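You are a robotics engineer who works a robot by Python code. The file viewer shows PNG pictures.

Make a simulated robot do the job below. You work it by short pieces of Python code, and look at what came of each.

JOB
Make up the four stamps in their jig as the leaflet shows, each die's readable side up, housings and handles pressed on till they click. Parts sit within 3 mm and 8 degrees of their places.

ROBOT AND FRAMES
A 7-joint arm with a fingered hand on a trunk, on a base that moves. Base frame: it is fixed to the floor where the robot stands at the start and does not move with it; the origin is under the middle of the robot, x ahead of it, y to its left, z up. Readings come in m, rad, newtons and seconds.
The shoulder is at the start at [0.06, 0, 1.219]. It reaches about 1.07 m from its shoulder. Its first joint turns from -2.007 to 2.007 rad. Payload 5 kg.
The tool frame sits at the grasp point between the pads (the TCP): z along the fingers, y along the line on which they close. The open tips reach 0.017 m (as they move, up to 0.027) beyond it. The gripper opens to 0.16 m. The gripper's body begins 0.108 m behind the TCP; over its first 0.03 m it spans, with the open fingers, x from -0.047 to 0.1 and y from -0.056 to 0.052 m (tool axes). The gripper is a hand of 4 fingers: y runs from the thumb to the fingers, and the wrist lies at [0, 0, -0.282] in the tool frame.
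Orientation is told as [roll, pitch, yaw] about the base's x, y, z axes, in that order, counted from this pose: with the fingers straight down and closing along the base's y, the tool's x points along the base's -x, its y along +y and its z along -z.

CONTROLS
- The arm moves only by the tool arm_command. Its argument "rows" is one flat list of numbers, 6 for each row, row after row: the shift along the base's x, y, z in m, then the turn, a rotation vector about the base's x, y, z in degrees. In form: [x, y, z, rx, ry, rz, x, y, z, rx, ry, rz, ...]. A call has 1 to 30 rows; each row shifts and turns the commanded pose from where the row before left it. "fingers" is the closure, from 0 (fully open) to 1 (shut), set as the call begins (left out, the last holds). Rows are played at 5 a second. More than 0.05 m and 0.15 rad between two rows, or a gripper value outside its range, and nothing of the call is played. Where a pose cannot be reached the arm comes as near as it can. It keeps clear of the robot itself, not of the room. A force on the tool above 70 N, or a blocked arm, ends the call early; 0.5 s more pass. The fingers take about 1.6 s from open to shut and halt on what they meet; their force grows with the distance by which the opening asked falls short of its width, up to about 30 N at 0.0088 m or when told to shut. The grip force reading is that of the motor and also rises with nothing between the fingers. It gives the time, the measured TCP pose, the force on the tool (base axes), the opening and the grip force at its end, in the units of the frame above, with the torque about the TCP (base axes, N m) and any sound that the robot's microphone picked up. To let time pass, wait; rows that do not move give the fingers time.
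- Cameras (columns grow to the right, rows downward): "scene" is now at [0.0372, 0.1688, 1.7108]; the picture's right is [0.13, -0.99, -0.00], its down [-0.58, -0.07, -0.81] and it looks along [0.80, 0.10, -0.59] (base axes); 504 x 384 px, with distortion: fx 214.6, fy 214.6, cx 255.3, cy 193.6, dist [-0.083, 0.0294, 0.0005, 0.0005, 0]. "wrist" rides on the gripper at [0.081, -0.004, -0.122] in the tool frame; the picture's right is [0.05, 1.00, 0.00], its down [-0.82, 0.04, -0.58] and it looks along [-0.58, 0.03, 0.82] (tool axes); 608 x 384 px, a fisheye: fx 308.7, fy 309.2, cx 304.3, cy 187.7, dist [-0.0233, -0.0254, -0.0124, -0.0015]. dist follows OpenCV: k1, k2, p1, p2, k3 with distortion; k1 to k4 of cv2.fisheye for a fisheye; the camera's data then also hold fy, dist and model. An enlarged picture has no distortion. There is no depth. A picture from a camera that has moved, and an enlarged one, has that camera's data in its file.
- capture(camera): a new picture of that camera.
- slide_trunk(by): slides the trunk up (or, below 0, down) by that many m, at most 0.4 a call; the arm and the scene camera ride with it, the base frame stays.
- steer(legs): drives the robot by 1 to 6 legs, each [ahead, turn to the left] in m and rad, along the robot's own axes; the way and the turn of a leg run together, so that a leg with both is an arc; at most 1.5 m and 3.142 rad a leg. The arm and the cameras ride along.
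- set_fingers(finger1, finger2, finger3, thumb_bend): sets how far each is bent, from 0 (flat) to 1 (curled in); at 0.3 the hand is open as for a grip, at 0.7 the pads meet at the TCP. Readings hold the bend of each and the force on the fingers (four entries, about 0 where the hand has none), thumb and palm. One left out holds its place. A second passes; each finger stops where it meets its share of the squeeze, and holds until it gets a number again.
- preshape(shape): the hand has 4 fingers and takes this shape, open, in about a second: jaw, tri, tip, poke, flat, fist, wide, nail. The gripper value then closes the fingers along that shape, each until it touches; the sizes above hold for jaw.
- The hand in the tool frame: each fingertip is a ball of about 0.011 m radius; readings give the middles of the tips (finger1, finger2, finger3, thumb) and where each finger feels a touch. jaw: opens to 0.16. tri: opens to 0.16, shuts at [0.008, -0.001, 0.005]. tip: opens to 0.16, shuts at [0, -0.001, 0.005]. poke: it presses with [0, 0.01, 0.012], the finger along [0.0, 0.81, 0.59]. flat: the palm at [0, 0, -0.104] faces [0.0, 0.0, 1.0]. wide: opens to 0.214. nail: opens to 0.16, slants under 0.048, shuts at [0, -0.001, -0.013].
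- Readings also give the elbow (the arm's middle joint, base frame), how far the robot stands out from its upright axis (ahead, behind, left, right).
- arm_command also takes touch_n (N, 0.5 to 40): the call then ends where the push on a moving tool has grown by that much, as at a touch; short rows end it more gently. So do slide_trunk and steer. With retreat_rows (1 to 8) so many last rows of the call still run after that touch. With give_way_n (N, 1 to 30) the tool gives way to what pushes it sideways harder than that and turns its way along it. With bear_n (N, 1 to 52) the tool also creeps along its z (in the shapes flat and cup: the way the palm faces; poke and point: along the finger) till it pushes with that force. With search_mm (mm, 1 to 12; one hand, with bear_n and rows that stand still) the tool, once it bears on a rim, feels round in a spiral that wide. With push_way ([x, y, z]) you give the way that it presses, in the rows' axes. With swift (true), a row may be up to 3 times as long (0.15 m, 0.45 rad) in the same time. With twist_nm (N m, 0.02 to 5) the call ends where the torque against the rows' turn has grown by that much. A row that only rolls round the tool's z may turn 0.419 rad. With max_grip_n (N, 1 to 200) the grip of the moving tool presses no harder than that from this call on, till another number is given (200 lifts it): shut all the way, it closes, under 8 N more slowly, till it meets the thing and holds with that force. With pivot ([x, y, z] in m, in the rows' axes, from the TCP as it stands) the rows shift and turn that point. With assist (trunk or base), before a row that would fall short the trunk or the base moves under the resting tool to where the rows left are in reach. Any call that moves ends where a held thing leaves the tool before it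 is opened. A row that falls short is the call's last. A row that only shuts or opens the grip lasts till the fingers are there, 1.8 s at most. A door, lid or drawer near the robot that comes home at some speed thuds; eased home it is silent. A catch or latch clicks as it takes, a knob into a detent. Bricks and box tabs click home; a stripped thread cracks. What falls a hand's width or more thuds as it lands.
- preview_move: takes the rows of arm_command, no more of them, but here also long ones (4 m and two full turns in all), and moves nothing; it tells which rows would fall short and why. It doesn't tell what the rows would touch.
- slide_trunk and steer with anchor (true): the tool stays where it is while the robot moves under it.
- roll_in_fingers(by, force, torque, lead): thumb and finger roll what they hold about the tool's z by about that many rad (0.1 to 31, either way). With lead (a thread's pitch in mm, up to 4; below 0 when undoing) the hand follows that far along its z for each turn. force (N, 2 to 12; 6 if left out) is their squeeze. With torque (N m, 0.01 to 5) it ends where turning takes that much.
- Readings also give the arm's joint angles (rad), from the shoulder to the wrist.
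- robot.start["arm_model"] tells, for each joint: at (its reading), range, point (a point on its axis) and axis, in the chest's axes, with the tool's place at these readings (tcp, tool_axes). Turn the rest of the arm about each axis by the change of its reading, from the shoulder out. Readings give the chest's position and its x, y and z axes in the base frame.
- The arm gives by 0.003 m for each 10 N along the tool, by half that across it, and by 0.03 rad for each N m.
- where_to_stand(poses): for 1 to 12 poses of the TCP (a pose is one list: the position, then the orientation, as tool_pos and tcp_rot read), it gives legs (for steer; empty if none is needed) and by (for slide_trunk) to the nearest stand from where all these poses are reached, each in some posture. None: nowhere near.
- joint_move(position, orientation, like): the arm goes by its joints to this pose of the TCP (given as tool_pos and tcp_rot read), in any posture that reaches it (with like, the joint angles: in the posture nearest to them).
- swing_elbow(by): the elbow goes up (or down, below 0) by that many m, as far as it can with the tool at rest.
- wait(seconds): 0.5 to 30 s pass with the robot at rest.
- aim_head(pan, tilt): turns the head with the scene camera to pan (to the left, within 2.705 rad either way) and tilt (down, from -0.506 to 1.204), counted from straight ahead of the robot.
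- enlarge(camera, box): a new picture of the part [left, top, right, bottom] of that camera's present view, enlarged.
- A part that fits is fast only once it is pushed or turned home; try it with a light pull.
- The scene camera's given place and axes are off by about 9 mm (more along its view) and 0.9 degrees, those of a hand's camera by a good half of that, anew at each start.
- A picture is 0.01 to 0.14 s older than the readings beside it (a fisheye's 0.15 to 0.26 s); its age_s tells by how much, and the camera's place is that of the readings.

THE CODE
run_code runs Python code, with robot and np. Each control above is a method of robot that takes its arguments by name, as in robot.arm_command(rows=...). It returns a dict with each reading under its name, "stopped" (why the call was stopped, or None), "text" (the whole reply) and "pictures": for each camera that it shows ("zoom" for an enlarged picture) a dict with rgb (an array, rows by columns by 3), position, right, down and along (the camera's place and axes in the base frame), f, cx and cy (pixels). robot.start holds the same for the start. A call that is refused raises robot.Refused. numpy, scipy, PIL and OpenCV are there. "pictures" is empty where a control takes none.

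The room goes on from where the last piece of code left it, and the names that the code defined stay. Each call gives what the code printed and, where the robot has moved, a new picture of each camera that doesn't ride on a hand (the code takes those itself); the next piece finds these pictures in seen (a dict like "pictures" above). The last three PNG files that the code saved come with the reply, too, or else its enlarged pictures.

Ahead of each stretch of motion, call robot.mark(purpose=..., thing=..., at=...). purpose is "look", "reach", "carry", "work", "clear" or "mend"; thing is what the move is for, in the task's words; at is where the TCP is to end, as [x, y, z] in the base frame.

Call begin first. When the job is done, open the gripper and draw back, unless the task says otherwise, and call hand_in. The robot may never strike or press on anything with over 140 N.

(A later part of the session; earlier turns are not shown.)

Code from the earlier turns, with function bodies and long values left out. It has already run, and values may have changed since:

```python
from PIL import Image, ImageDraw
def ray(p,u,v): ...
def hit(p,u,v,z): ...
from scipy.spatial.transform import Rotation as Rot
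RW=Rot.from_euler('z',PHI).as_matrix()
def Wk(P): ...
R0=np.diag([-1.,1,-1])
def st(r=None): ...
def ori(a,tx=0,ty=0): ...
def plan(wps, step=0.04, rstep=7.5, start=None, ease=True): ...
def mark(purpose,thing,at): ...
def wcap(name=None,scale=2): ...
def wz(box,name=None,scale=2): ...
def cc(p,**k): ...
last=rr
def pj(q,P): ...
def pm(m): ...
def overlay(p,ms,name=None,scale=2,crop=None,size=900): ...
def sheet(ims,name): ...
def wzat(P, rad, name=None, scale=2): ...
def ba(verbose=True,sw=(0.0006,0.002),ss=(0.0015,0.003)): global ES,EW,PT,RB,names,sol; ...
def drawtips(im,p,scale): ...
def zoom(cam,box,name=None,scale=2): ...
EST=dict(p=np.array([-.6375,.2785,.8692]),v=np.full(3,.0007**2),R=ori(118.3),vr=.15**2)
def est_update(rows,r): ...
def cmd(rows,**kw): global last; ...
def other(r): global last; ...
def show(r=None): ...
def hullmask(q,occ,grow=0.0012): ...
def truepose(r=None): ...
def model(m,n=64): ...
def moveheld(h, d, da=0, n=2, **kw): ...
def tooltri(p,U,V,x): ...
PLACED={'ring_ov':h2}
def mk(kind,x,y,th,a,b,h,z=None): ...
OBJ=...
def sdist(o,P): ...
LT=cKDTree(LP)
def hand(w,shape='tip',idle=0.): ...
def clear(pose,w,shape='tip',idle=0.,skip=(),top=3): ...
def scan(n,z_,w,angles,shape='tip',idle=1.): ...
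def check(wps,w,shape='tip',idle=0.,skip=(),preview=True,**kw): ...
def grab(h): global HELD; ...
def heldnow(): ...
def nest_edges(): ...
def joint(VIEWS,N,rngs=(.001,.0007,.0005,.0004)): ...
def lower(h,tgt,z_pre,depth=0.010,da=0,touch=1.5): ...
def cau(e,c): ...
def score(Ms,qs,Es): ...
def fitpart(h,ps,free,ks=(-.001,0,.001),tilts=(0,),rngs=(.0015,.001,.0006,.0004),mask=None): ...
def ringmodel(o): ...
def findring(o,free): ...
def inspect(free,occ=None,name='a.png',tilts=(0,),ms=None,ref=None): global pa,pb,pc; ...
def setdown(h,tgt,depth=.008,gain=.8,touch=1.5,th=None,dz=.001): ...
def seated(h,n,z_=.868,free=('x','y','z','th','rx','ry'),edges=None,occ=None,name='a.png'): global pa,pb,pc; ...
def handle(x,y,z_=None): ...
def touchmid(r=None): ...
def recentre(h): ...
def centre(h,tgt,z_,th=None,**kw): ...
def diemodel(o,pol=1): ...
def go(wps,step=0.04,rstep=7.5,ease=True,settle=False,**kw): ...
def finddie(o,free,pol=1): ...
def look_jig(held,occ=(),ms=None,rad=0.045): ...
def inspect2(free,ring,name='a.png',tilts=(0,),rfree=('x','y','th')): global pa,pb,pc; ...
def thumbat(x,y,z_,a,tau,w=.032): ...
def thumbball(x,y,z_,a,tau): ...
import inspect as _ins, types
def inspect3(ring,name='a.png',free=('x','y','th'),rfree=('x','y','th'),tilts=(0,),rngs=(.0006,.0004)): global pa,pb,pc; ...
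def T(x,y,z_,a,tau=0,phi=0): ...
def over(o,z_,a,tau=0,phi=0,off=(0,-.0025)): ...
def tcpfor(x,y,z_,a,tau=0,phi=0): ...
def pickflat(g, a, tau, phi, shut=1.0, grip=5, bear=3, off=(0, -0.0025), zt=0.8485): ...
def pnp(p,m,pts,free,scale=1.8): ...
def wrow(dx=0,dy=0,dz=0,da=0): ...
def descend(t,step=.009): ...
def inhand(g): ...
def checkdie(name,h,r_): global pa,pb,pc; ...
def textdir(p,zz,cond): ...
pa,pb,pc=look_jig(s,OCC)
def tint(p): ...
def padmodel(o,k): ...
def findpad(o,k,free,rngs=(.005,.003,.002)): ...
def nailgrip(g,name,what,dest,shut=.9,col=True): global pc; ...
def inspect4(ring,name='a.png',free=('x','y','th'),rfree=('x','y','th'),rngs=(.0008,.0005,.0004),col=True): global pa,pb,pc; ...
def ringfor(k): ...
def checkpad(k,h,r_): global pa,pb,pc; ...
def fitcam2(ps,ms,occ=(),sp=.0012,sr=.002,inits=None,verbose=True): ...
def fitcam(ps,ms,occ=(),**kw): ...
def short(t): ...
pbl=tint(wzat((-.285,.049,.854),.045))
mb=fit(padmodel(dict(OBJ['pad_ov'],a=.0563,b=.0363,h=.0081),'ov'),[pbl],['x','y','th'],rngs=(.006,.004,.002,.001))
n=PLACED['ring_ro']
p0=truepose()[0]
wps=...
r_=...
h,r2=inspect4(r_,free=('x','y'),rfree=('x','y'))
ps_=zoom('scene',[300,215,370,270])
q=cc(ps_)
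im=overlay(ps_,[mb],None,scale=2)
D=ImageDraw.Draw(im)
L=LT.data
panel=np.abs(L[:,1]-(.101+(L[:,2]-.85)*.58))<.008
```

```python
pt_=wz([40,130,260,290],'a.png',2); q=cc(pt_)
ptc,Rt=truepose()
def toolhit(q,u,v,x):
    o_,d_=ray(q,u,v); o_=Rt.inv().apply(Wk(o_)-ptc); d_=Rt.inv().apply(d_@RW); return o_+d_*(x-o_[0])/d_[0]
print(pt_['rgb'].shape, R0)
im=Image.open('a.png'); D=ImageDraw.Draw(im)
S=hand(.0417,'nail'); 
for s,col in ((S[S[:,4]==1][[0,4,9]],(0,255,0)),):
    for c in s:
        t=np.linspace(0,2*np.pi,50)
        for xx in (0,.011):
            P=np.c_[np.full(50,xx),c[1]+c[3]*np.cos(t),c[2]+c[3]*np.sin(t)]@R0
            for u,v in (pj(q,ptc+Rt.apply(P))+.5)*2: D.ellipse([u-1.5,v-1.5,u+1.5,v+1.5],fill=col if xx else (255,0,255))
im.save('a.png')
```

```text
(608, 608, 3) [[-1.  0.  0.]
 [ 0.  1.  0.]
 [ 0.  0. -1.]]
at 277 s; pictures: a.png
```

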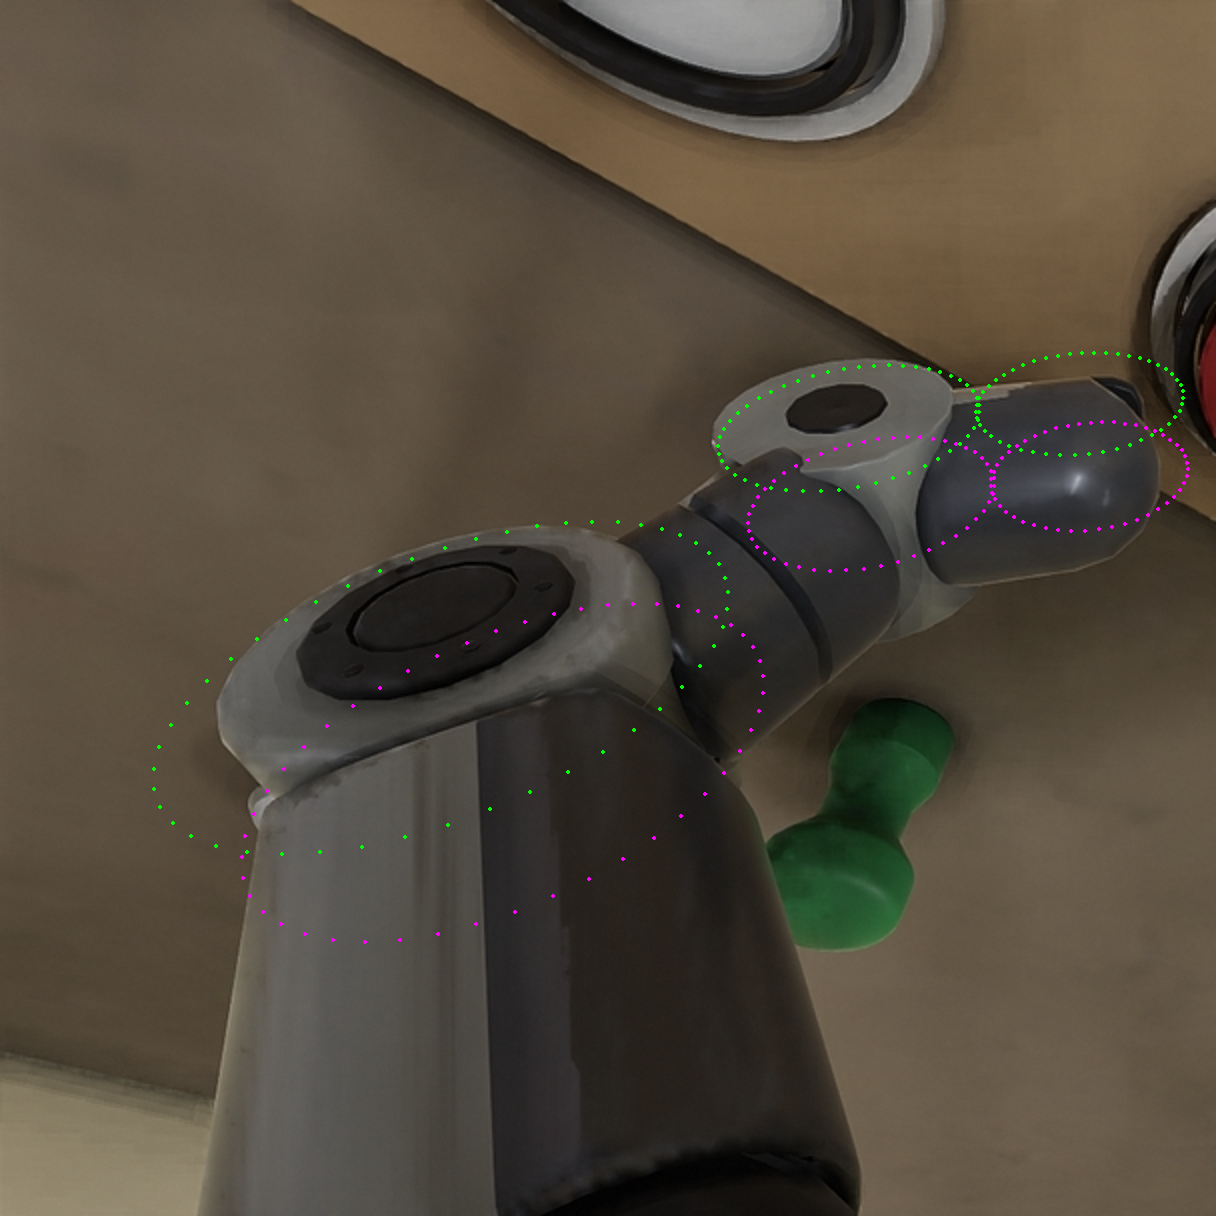

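```python
o=OBJ['pad_ov']; a=181.7
wps=[T(-.665,.175,.918,127,.5),T(-.56,.085,.922,145,0),T(-.44,.035,.915,165,-1),T(-.31,.04,.90,179,-2),over(o,.883,a,-2,off=(0,-.006))]
check(wps,.037,'nail',0.,skip=('pad_ov',),step=.04)
mark('reach','blue pad',over(o,.854,a))
go(wps,step=.04,settle=True,fingers=.77)
wcap('w.png')
g,p=findpad(dict(o,a=.0563,b=.0363,h=.0081),'ov',['x','y','z','th'])
```

```text
14 rows; [('top_ro', (12.1, 'finger', [-0.679, 0.19, 0.897, 123.92])), ('leaf', (12.5, 'thumb', [-0.274, 0.047, 0.883, 181.7])), ('ring_ro', (16.5, 'finger', [-0.679, 0.19, 0.897, 123.92])), ('nest_ro', (24.2, 'finger', [-0.679, 0.19, 0.897, 123.92]))]
every row is in reach
t 280.2 | p [-0.273   0.0474  0.8833] e [1.9 1.1 0.6] rpy [  -2.     0.  -178.3] F [-0.1 -0.2 -0.4] w 0.0356 grip 0.1
   tips [0.0, 0.0286, -0.0118] [-0.0005, -0.031, -0.0139] idle [0.03, 0.1255, -0.0149] ff [0.0, 0.0, 0.0, 0.0, 0.0, 0.0] q [0.353, 0.764, 0.447, 2.321, -1.422, 0.351, -2.272] elbow [-0.19 -0.08  1.53] chest z 1.2788
   >> mean force: [-0.14, 0.0, -0.02]
{'x': -280.51, 'y': 52.17, 'z': 850.55, 'th': 2.46, 'rx': 0.0, 'ry': 0.0} scores [56, 55, 55]
at 280 s; pictures: scene, w.png, a.png
```

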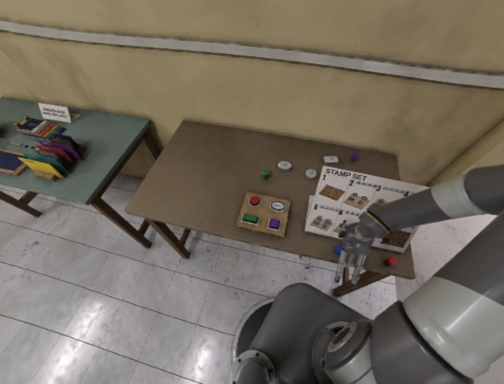

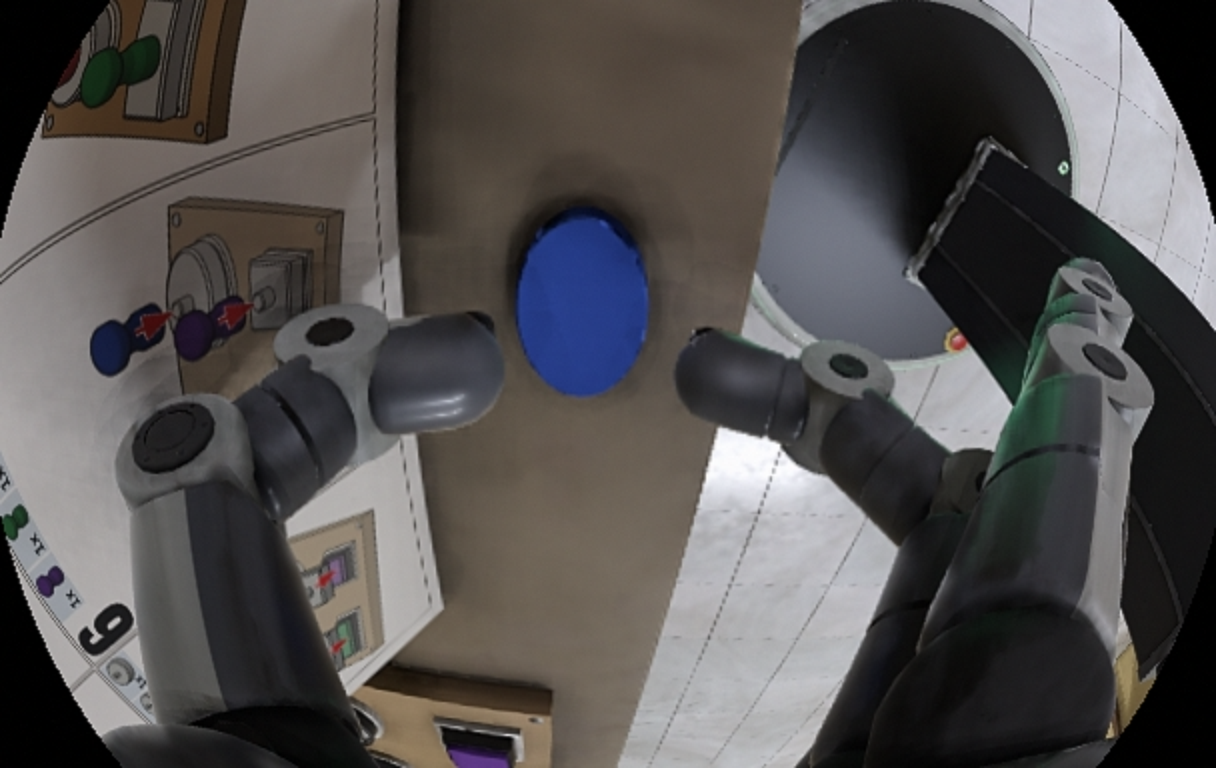

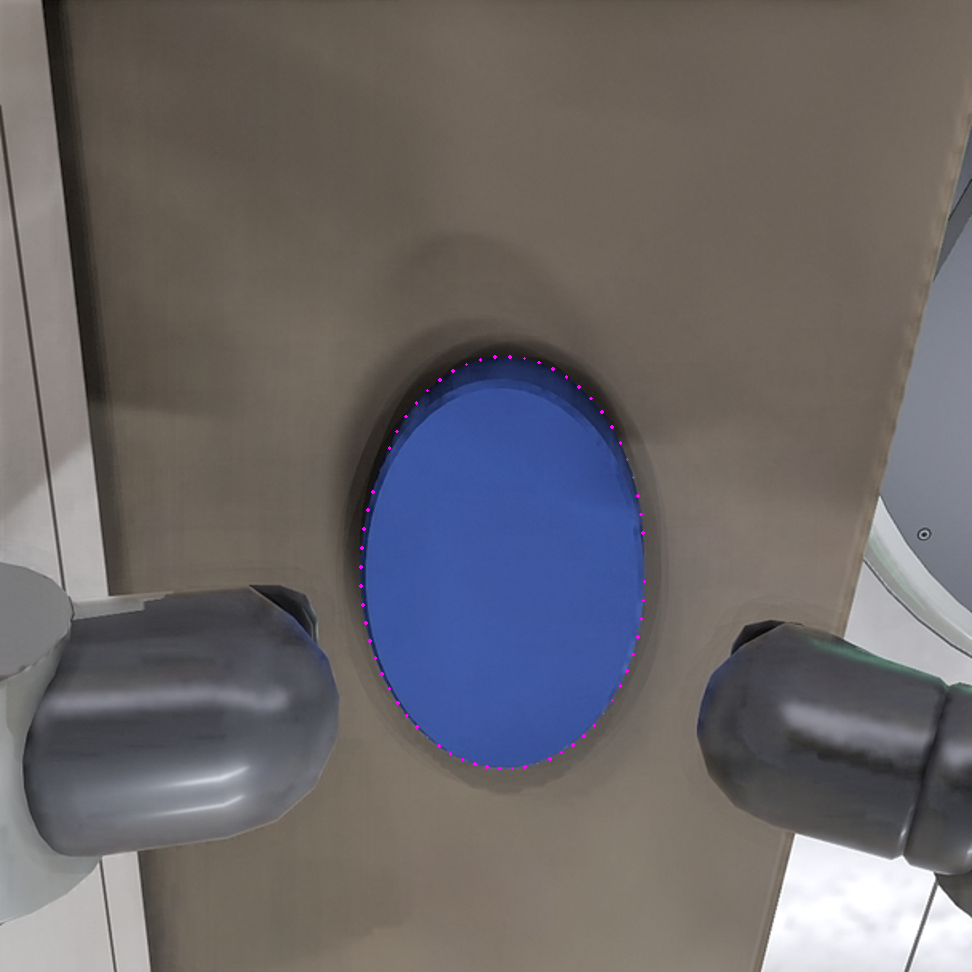

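```python
q=cc(p); E_=[Wk(hit(q,u/1.6,v/1.6,.853)) for u,v in [(45,2),(108,596),(150,968)]]; print(np.round(E_,4))
t=over(g,.8536,g['th']+180,-2,0,off=(0,-.0039))
Rr=ori(*t[3:]); Ye=np.interp(g['x'],[e[0] for e in E_][::-1],[e[1] for e in E_][::-1])
for nm,c,r in (('distal',(0,-.031-.0235,.0215),.0125),('prox',(0,-.072,.061),.015)):
    P=np.array(t[:3])+Rr.apply(c); print(nm,np.round(P,4),round(((Ye+(P[2]-.853)*.58-P[1])*.866-r)*1e3,1))
p0=st()[0]
go([(t[0],t[1],t[2]+.014)+t[3:],t],step=.007,settle=True,touch_n=2.5)
g2,p=findpad(dict(g),'ov',['x','y','z','th'],rngs=(.002,)); o_=inhand(g2)
```

```text
[[-0.2185  0.1036  0.853 ]
 [-0.2896  0.1055  0.853 ]
 [-0.3609  0.107   0.853 ]]
distal [-0.2826  0.1019  0.877 ] 2.4
prox [-0.2833  0.118   0.9171] 6.1
t 282.9 | p [-0.2747  0.0474  0.8821] e [ 2.8 -1.4 28.5] rpy [  -1.6    1.7 -131.1] F [-0.5  0.   0.5] w 0.0356 grip 0.1
   tips [0.0, 0.0286, -0.0118] [-0.0005, -0.031, -0.0139] idle [0.03, 0.1255, -0.0149] ff [0.0, 0.1, 0.1, 0.1, 0.0, 0.1] q [0.456, 0.805, 0.553, 2.328, -1.553, 0.435, -3.026] elbow [-0.16 -0.09  1.52] chest z 1.2798
   >> out of reach, approached as far as the arm can: row 1 (row 1: joint 7 at its end (1 is at the shoulder); short by 0.001 m and 0.105 rad)
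{'x': -281.31, 'y': 52.1, 'z': 849.22, 'th': 3.41, 'rx': 0.0, 'ry': 0.0} scores [52, 52, 52]
part in hand [  1.7641  -7.1484 -33.0427] turn 134.48581923485207
at 283 s; pictures: scene, a.png
```

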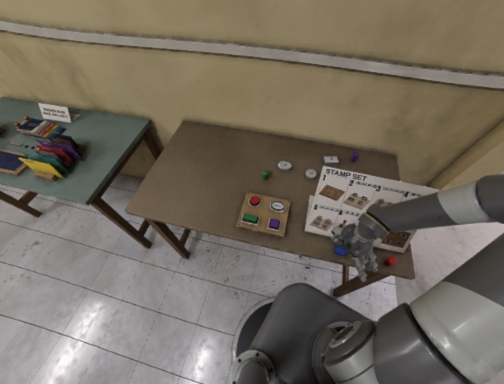

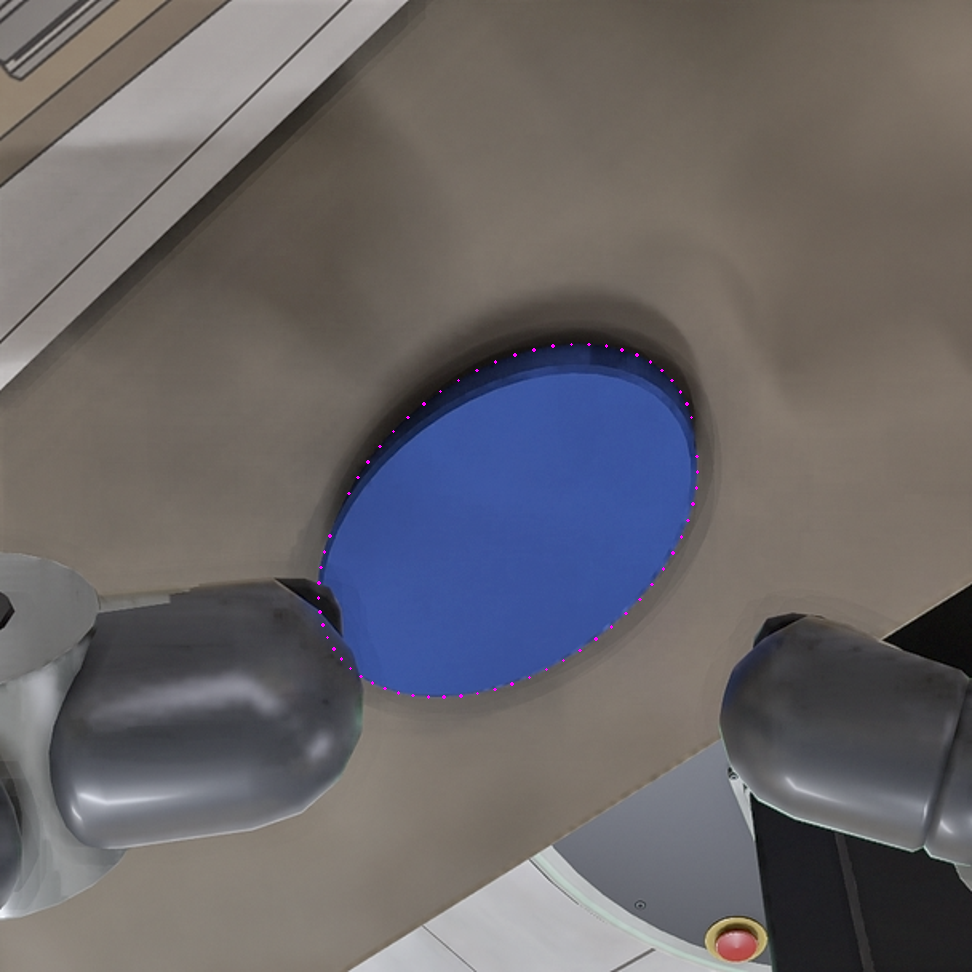

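```python
src=_ins.getsource(plan).replace("    K=[np.r_[p0,a0,tv[:2]]]","    a0=a0+360*np.round((wps[0][3]-a0)/360)\n    K=[np.r_[p0,a0,tv[:2]]]")
exec(src)
EST['p']=Wk(last['raw'][0]); EST['v']=np.full(3,1e-6); last['tool_pos']=list(last['raw'][0])
mark('mend','blue pad',t)
wps=[(t[0]+.001,t[1]-.0005,.876,t[3]+6)+t[4:],(t[0],t[1],.868)+t[3:]]
rows,Q=plan(wps,step=.007,rstep=7.5); print(np.round(Q[:,:4],3))
assert len(rows)<12
go(wps,step=.007,rstep=7.5,settle=True)
g,p=findpad(dict(g),'ov',['x','y','z','th'],rngs=(.003,.002)); o_=inhand(g)
```

```text
[[ -0.273   0.046   0.882 228.948]
 [ -0.274   0.046   0.882 225.897]
 [ -0.275   0.047   0.882 219.116]
 [ -0.276   0.047   0.881 212.334]
 [ -0.277   0.047   0.88  205.553]
 [ -0.278   0.047   0.879 198.772]
 [ -0.279   0.048   0.877 191.99 ]
 [ -0.28    0.048   0.873 185.651]
 [ -0.28    0.048   0.87  183.37 ]
 [ -0.28    0.048   0.868 182.455]]
t 285.2 | p [-0.2803  0.048   0.8678] e [ 0.2 -0.6 -0.4] rpy [  -1.6    0.1 -178.8] F [ 0.4  0.2 -0.4] w 0.0356 grip 0.0
   tips [0.0, 0.0286, -0.0118] [-0.0005, -0.031, -0.0139] idle [0.03, 0.1255, -0.0149] ff [0.0, 0.1, 0.0, 0.1, 0.0, 0.1] q [0.414, 0.84, 0.529, 2.309, -1.585, 0.436, -2.168] elbow [-0.16 -0.07  1.51] chest z 1.2776
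   >> mean force: [-0.32, 0.2, -0.03]
{'x': -278.48, 'y': 51.67, 'z': 849.09, 'th': 2.25, 'rx': 0.0, 'ry': 0.0} scores [54, 54, 54]
part in hand [ -1.818   -3.1496 -18.8032] turn 181.05158450623102
at 285 s; pictures: scene, a.png
```

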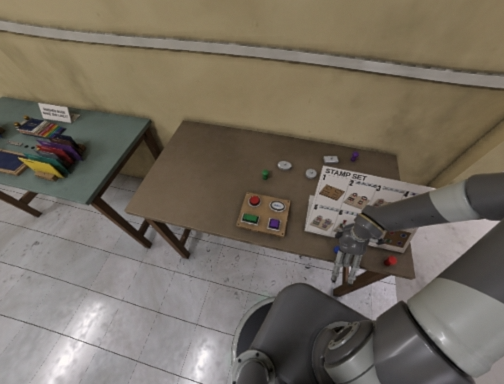

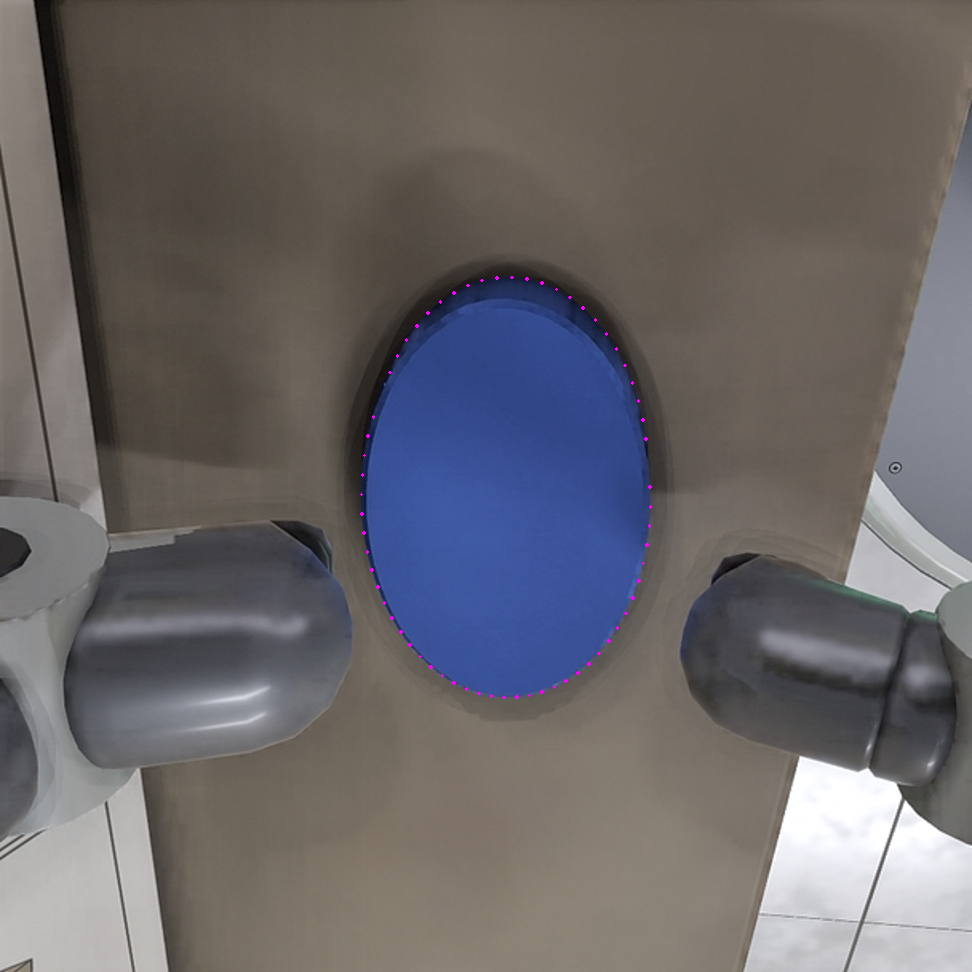

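```python
t=over(g,.8526,g['th']+180,-1.8,0,off=(0,-.0039))
go([(t[0],t[1],t[2]+.010)+t[3:],t],step=.005,settle=True,touch_n=2.5)
g2,p=findpad(dict(g),'ov',['x','y','z','th'],rngs=(.002,)); o_=inhand(g2)
n=PLACED['ring_ov']
if not last['stopped'] and abs(o_[2]+3.1)<.9 and abs(o_[0])<2:
    h=nailgrip(g2,'pad_ov','blue pad',(n['x'],n['y'],.882),shut=.9)
```

```text
t 286.7 | p [-0.2781  0.0478  0.8584] e [0.3 0.2 5.8] rpy [  -2.    -0.  -177.7] F [0.9 0.2 0.8] w 0.0356 grip 0.1
   tips [0.0, 0.0286, -0.0118] [-0.0005, -0.031, -0.0139] idle [0.03, 0.1255, -0.0149] ff [0.0, 0.0, 0.0, 0.1, 0.5, 0.1] q [0.4, 0.86, 0.501, 2.302, -1.646, 0.415, -2.124] elbow [-0.17 -0.06  1.51] chest z 1.2776
   >> touch: [-, -, -, [0.0008, -0.0658, -0.0128]]
   >> stopped in row 5: the force on the tool changed by as much as was asked; the commanded pose now lies on the row's line, as far along as the tool got
{'x': -278.99, 'y': 51.41, 'z': 849.21, 'th': 2.25, 'rx': 0.0, 'ry': 0.0} scores [54, 54, 55]
part in hand [ 0.7555 -3.2818 -9.2915] turn 179.91439557256822
at 287 s; pictures: scene, a.png
```

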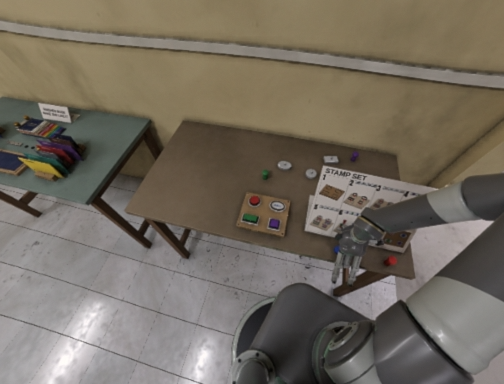

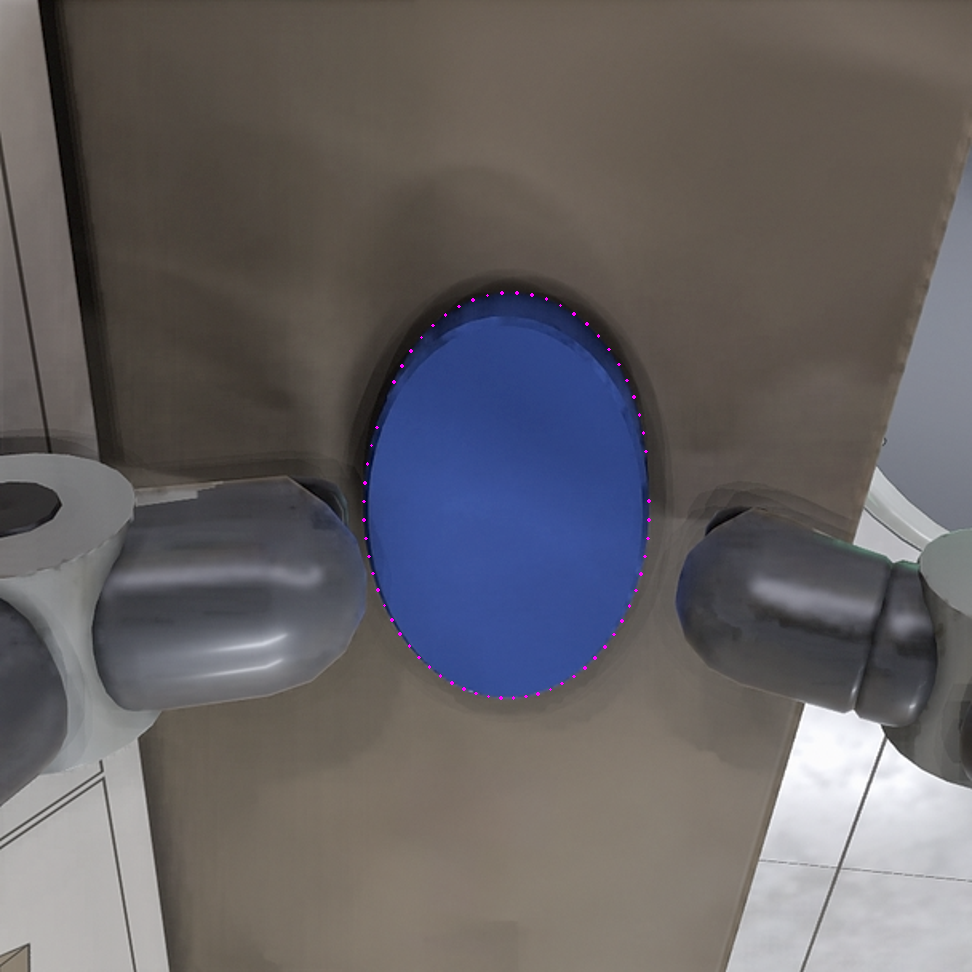

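```python
a=g2['th']+180; tau=-6.2
Rr=ori(*T(0,0,0,a,tau)[3:]); yv=Rot.from_euler('z',a,degrees=True).apply([0,1,0])
nail=np.array([g2['x'],g2['y'],g2['z']+.0038])-yv*(.018+.0011)
t=T(*(nail-Rr.apply([0,-.0239,0])),a,tau)
pc0,Rc0=st(); c0=pc0+Rc0.apply([0,-.0658,.0128]); c1=np.array(t[:3])+Rr.apply([0,-.0658,.0128]); print('knuckle gain mm',(c1-c0)@[0,-.866,.5]*1e3,t)
mark('reach','blue pad',t)
go([(t[0],t[1]+.0003,t[2]+.0045)+t[3:],t],step=.0025,rstep=2.5,settle=True,touch_n=2.5)
g3,p=findpad(dict(g2),'ov',['x','y','z','th'],rngs=(.002,)); o_=inhand(g3)
pc0,Rc0=st(); print('thumb nail over the pad foot',(pc0+Rc0.apply([0,-.0239,0]))-[g3['x'],g3['y'],g3['z']])
```

```text
knuckle gain mm 0.4385356193232796 (np.float64(-0.278806811059403), np.float64(0.04675028277468685), np.float64(0.8504317990222086), 182.24845508496796, np.float64(6.195226585735188), np.float64(0.24324381060968572))
t 288.4 | p [-0.2792  0.0467  0.8508] e [-0.9 -0.3  0.8] rpy [  -6.3   -0.1 -177.7] F [ 0.6 -0.2  1.8] w 0.0363 grip 0.2
   tips [0.0003, 0.0274, -0.0125] [-0.0005, -0.031, -0.0139] idle [0.03, 0.1255, -0.0149] ff [0.0, 1.8, 0.1, 0.1, 0.1, 0.0] q [0.421, 0.883, 0.492, 2.349, -2.051, 0.403, -1.749] elbow [-0.16 -0.07  1.5 ] chest z 1.2795
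   >> mean force: [0.04, 0.08, 2.02]
   >> touch: [-, [-0.0007, 0.0297, -0.0016], -, -]
{'x': -278.18, 'y': 51.59, 'z': 849.77, 'th': 2.38, 'rx': 0.0, 'ry': 0.0} scores [47, 47, 47]
part in hand [-1.2174 -4.7411 -1.5818] turn 180.09015585632264
thumb nail over the pad foot [-0.002   0.0188  0.0037]
at 288 s; pictures: scene, a.png
```

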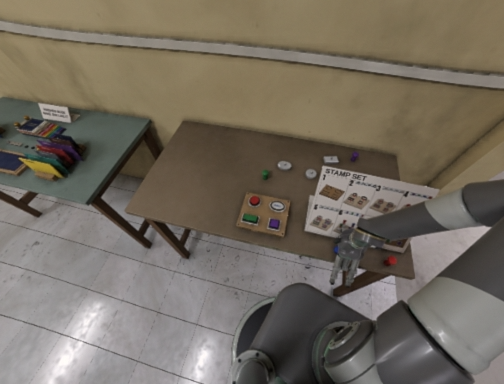

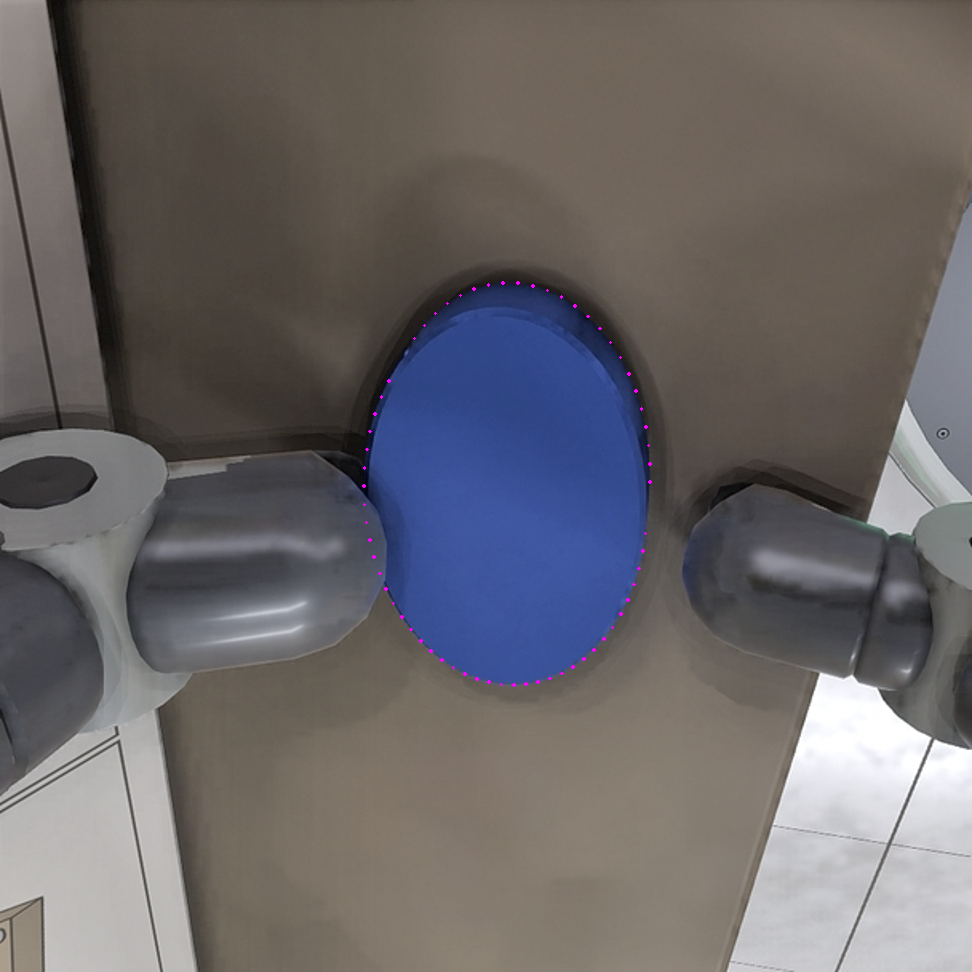

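```python
n=PLACED['ring_ov']
cmd([[0]*6],fingers=.9,max_grip_n=5)
other(robot.set_fingers(finger1=0,finger3=0))
g4,p=findpad(dict(g3,y=g3['y']-.003),'ov',['x','y','z','th'],rngs=(.003,.002)); o_=inhand(g4)
```

```text
t 289.6 | p [-0.2794  0.0467  0.8508] e [-0.7  0.3  0.1] rpy [  -6.4   -0.1 -177.7] F [-0.2 -0.2  1.8] w 0.0304 grip 5.2
   tips [-0.0002, 0.0251, -0.0124] [0.0, -0.0268, -0.0137] idle [0.0305, 0.1085, -0.003] ff [0.0, 3.3, 0.0, 0.0, 3.2, 0.1] q [0.422, 0.885, 0.496, 2.349, -2.058, 0.407, -1.744] elbow [-0.15 -0.07  1.49] chest z 1.2795
   >> mean force: [-0.25, 0.13, 1.9]
   >> touch: [-, [0.0012, 0.0168, -0.01], -, [0.0019, -0.0183, -0.004]]
t 290.6 | p [-0.2796  0.0468  0.8509] e [-0.5  0.3  0.1] rpy [  -6.4   -0.1 -177.7] F [0.3 0.4 2. ] w 0.1313 grip 3.6
   tips [-0.0002, 0.0251, -0.0124] [0.0, -0.0268, -0.0137] idle [0.0293, 0.116, -0.0075] ff [0.0, 3.6, 0.0, 0.1, 3.8, 0.0] q [0.422, 0.885, 0.496, 2.349, -2.058, 0.407, -1.744] elbow [-0.15 -0.07  1.49] chest z 1.2795
   >> mean force: [-0.53, -0.05, 1.61]
   >> touch: [-, [0.0013, 0.0172, -0.01], -, [0.0019, -0.0175, -0.004]]
{'x': -278.16, 'y': 47.69, 'z': 850.42, 'th': 2.74, 'rx': 0.0, 'ry': 0.0} scores [43, 43, 43]
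part in hand [-1.4344 -0.7932 -0.5248] turn 180.42751327734584
at 291 s; pictures: scene, a.png
```

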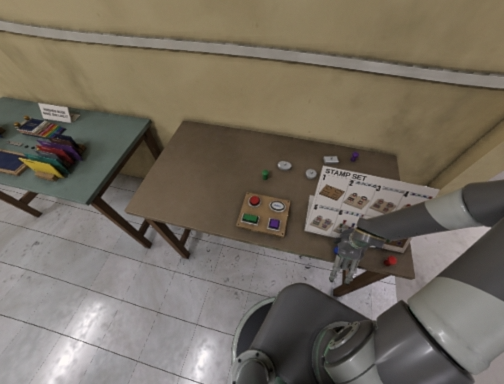

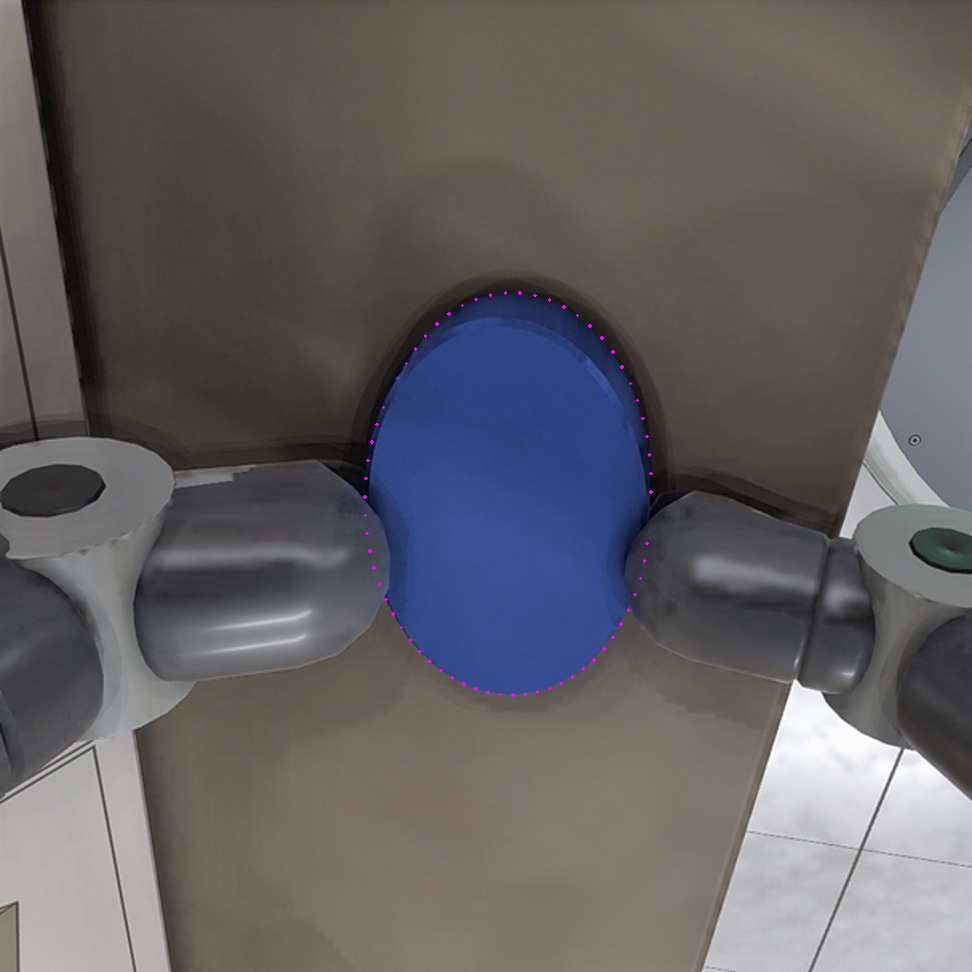

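```python
grab(g4); OBJ.pop('pad_ov',None)
mark('carry','blue pad',(n['x'],n['y'],.881))
cmd([wrow(dz=.002),wrow(0,-.001,.006),wrow(0,-.002,.008),wrow(0,-.002,.008)])
h=heldnow(); pc=tint(wzat((h['x'],h['y'],h['z']+.003),.055))
h=fitpart(h,[pc],['x','y','z','th'],rngs=(.002,.0012,.0007,.0004)); overlay(pc,[h],'a.png',scale=1.6); inhand(h)
h_=fitpart(h,[pc],['x','y','th','rx','ry'],ks=(0,),rngs=(.001,.0007,.0004))
p0=truepose()[0]; tau=-6.4
wps=[T(p0[0]-.025,p0[1]-.006,.908,172,tau),T(-.42,.035,.928,128,tau),T(-.53,.10,.93,70,tau),T(-.568,.172,.915,14,tau),tcpfor(n['x'],n['y'],.888,-.3,tau)]
check(wps,.03,'nail',.4,step=.03,rstep=7.5)
```

```text
in hand [-1.4344 -0.7932 -0.5248] [  -6.4312   -0.0405 -179.5652]
t 291.8 | p [-0.2794  0.0419  0.8749] e [0.9 0.8 0.1] rpy [  -6.5   -0.1 -177.7] F [-0.6 -0.1 -0.1] w 0.1317 grip 2.8
   tips [-0.0002, 0.0251, -0.0124] [0.0, -0.0268, -0.0137] idle [0.0293, 0.116, -0.0075] ff [0.0, 3.2, 0.1, 0.1, 3.2, 0.0] q [0.414, 0.799, 0.489, 2.388, -1.951, 0.356, -1.798] elbow [-0.17 -0.08  1.52] chest z 1.2795
   >> touch: [-, [0.0014, 0.0169, -0.0099], -, [0.002, -0.0178, -0.0025]]
{'x': -278.23, 'y': 43.01, 'z': 873.83, 'th': 3.13, 'rx': 0.03, 'ry': 0.01} scores [48, 48, 48]
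part in hand [-1.1925 -0.9157 -1.1687] turn 180.80556135151227
{'x': -278.22, 'y': 42.97, 'z': 873.83, 'th': 3.0, 'rx': -0.92, 'ry': -0.02} scores [48]
27 rows; [('ring_ov', (4.5, 'finger', [-0.569, 0.189, 0.888, -0.3])), ('nest_ov', (12.0, 'finger', [-0.569, 0.189, 0.888, -0.3])), ('jig', (17.0, 'finger', [-0.569, 0.189, 0.888, -0.3])), ('leaf', (19.3, 'thumb', [-0.279, 0.042, 0.875, 182.315]))]
every row is in reach
at 292 s; pictures: scene, a.png
```

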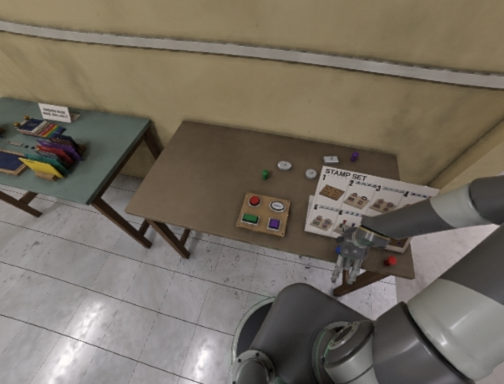

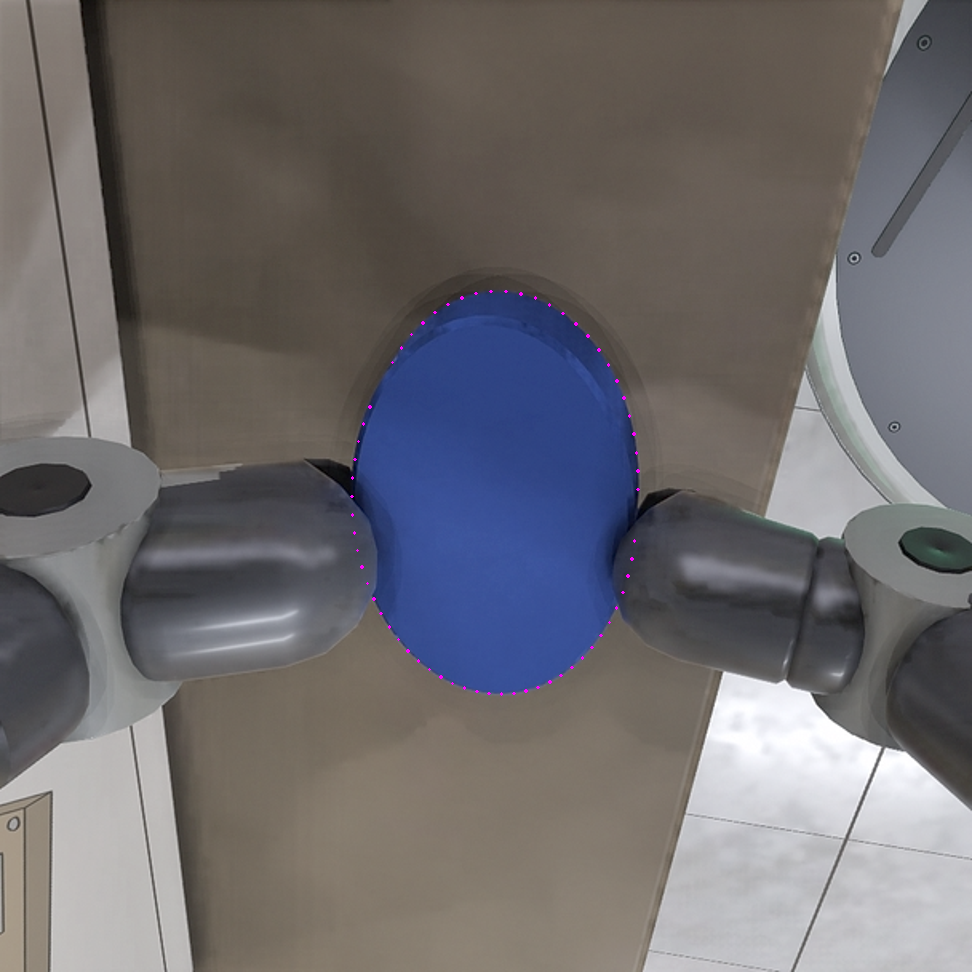

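```python
grab(h)
wps=[T(p0[0]-.025,p0[1]+.002,.905,172,tau),T(-.42,.045,.925,128,tau),T(-.53,.105,.93,70,tau),T(-.568,.172,.915,14,tau),tcpfor(n['x'],n['y'],.8885,-.6,tau)]
check(wps,.03,'nail',.4,step=.03,rstep=7.5)
go(wps,step=.03,rstep=7.5,settle=True)
if last['finger forces'][1]>.5: h,r_=inspect4(ringfor('ov'))
```

```text
in hand [-1.1925 -0.9157 -1.1687] [  -6.4314    0.0019 -179.1895]
27 rows; [('ring_ov', (5.6, 'finger', [-0.57, 0.189, 0.89, -0.6])), ('nest_ov', (13.2, 'finger', [-0.57, 0.189, 0.89, -0.6])), ('jig', (18.1, 'finger', [-0.57, 0.189, 0.89, -0.6])), ('leaf', (19.3, 'thumb', [-0.279, 0.042, 0.875, 182.315]))]
every row is in reach
t 297.7 | p [-0.5698  0.189   0.8889] e [-0.3 -0.9 -1.6] rpy [-6.4  0.  -0.6] F [ 0.6 -1.  -0.7] w 0.1317 grip 3.0
   tips [-0.0002, 0.0251, -0.0124] [0.0, -0.0268, -0.0137] idle [0.0293, 0.116, -0.0075] ff [0.0, 3.2, 0.1, 0.0, 3.3, 0.0] q [-0.169, 1.096, 0.721, 1.642, -1.108, 0.998, 0.695] elbow [-0.33  0.04  1.43] chest z 1.2778
   >> mean force: [-0.29, -0.4, 0.15]
   >> touch: [-, [0.0006, 0.0161, -0.0093], -, [0.0022, -0.0186, -0.0031]]
cam dv mm [ 0.19  0.35 -1.55] mrad [ 0.1 -0.7 -2.4]
held {'x': -570.85, 'y': 188.32, 'z': 886.3} -179.96
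{'x': -570.95, 'y': 188.17, 'z': 886.3, 'th': -179.58, 'rx': 0.07, 'ry': 0.06} scores [34]
{'x': -570.83, 'y': 188.01, 'z': 868.0, 'th': -1.04, 'rx': 0.0, 'ry': 0.0} scores [28]
at 298 s; pictures: scene, a.png
```

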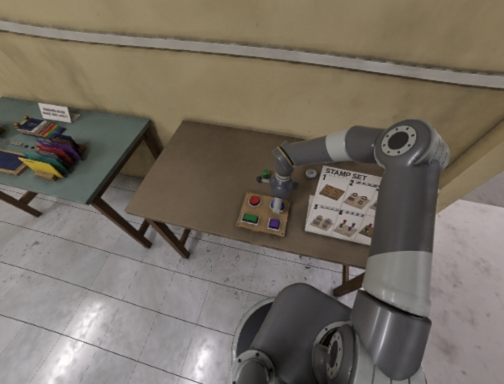

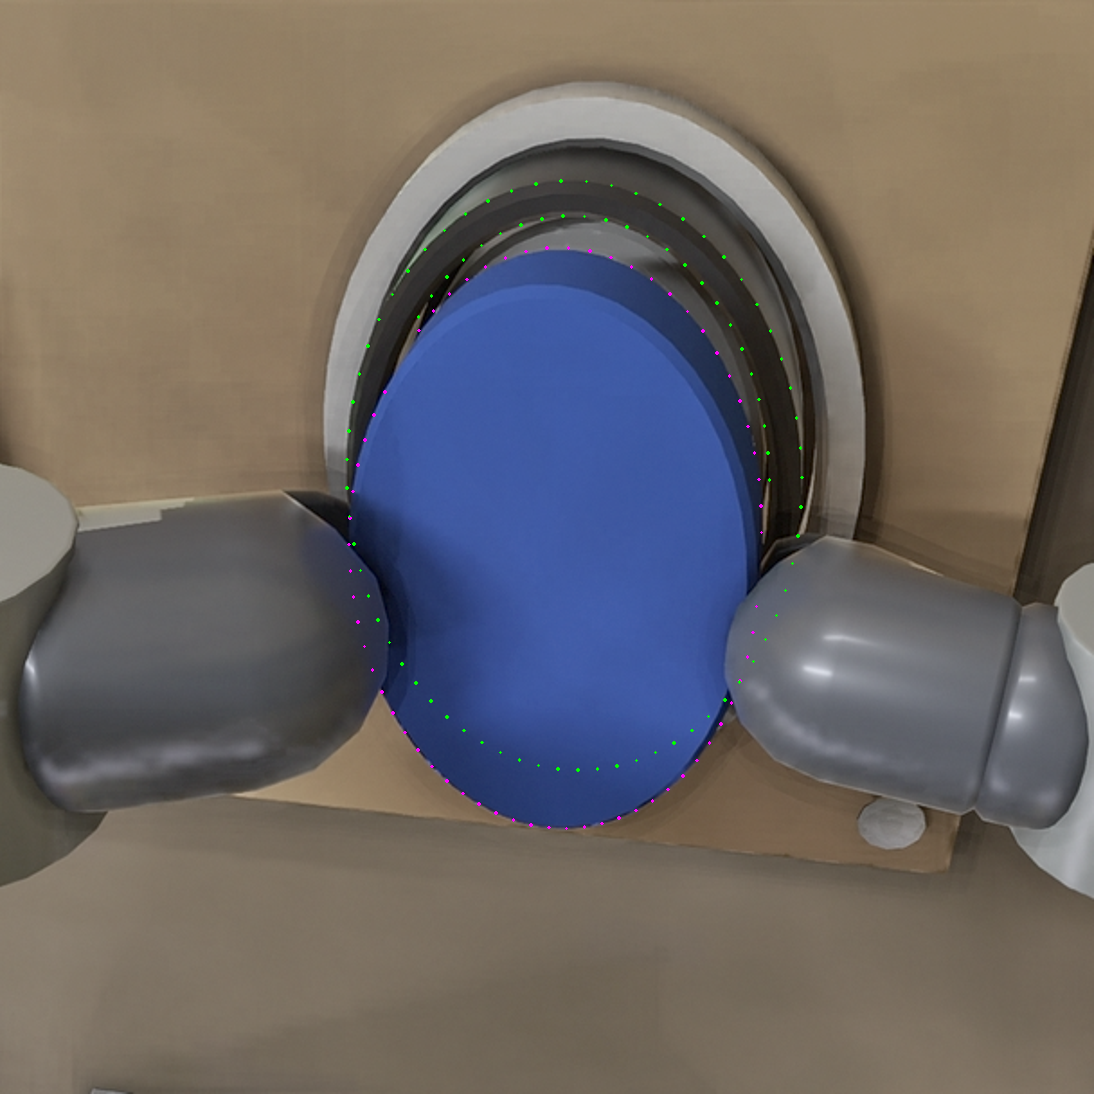

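```python
setdown(h,(r_['x']+.0002,r_['y']),depth=.010,gain=1.0,touch=1.5,dz=.0012,th=-180.4)
h,r2=inspect4(r_)
```

```text
in hand [-1.2896 -1.0646 -1.1853] [  -6.4312    0.0442 -178.8135]
t 299.9 | p [-0.5695  0.1892  0.8815] e [0.  1.3 3. ] rpy [-6.1  0.  -1.5] F [ 0.2 -0.1  1. ] w 0.1356 grip 3.8
   tips [0.0001, 0.024, -0.0127] [0.0, -0.0268, -0.0137] idle [0.0298, 0.1201, -0.011] ff [0.0, 4.1, 0.0, 0.1, 3.4, 0.0] q [-0.175, 1.11, 0.71, 1.637, -1.108, 0.984, 0.712] elbow [-0.33  0.04  1.42] chest z 1.2778
   >> touch: [-, [0.0008, 0.0174, -0.0083], -, [0.0018, -0.0187, -0.0031]]
   >> stopped in row 9: the force on the tool changed by as much as was asked; the commanded pose now lies on the row's line, as far along as the tool got
cam dv mm [ 0.29  0.54 -1.36] mrad [-0.6 -0.6 -0. ]
held {'x': -570.54, 'y': 188.62, 'z': 879.05} 179.66
{'x': -570.43, 'y': 188.59, 'z': 879.05, 'th': 179.6, 'rx': 0.31, 'ry': 0.05} scores [40]
{'x': -570.92, 'y': 188.38, 'z': 868.0, 'th': -1.1, 'rx': 0.0, 'ry': 0.0} scores [24]
at 300 s; pictures: scene, a.png
```

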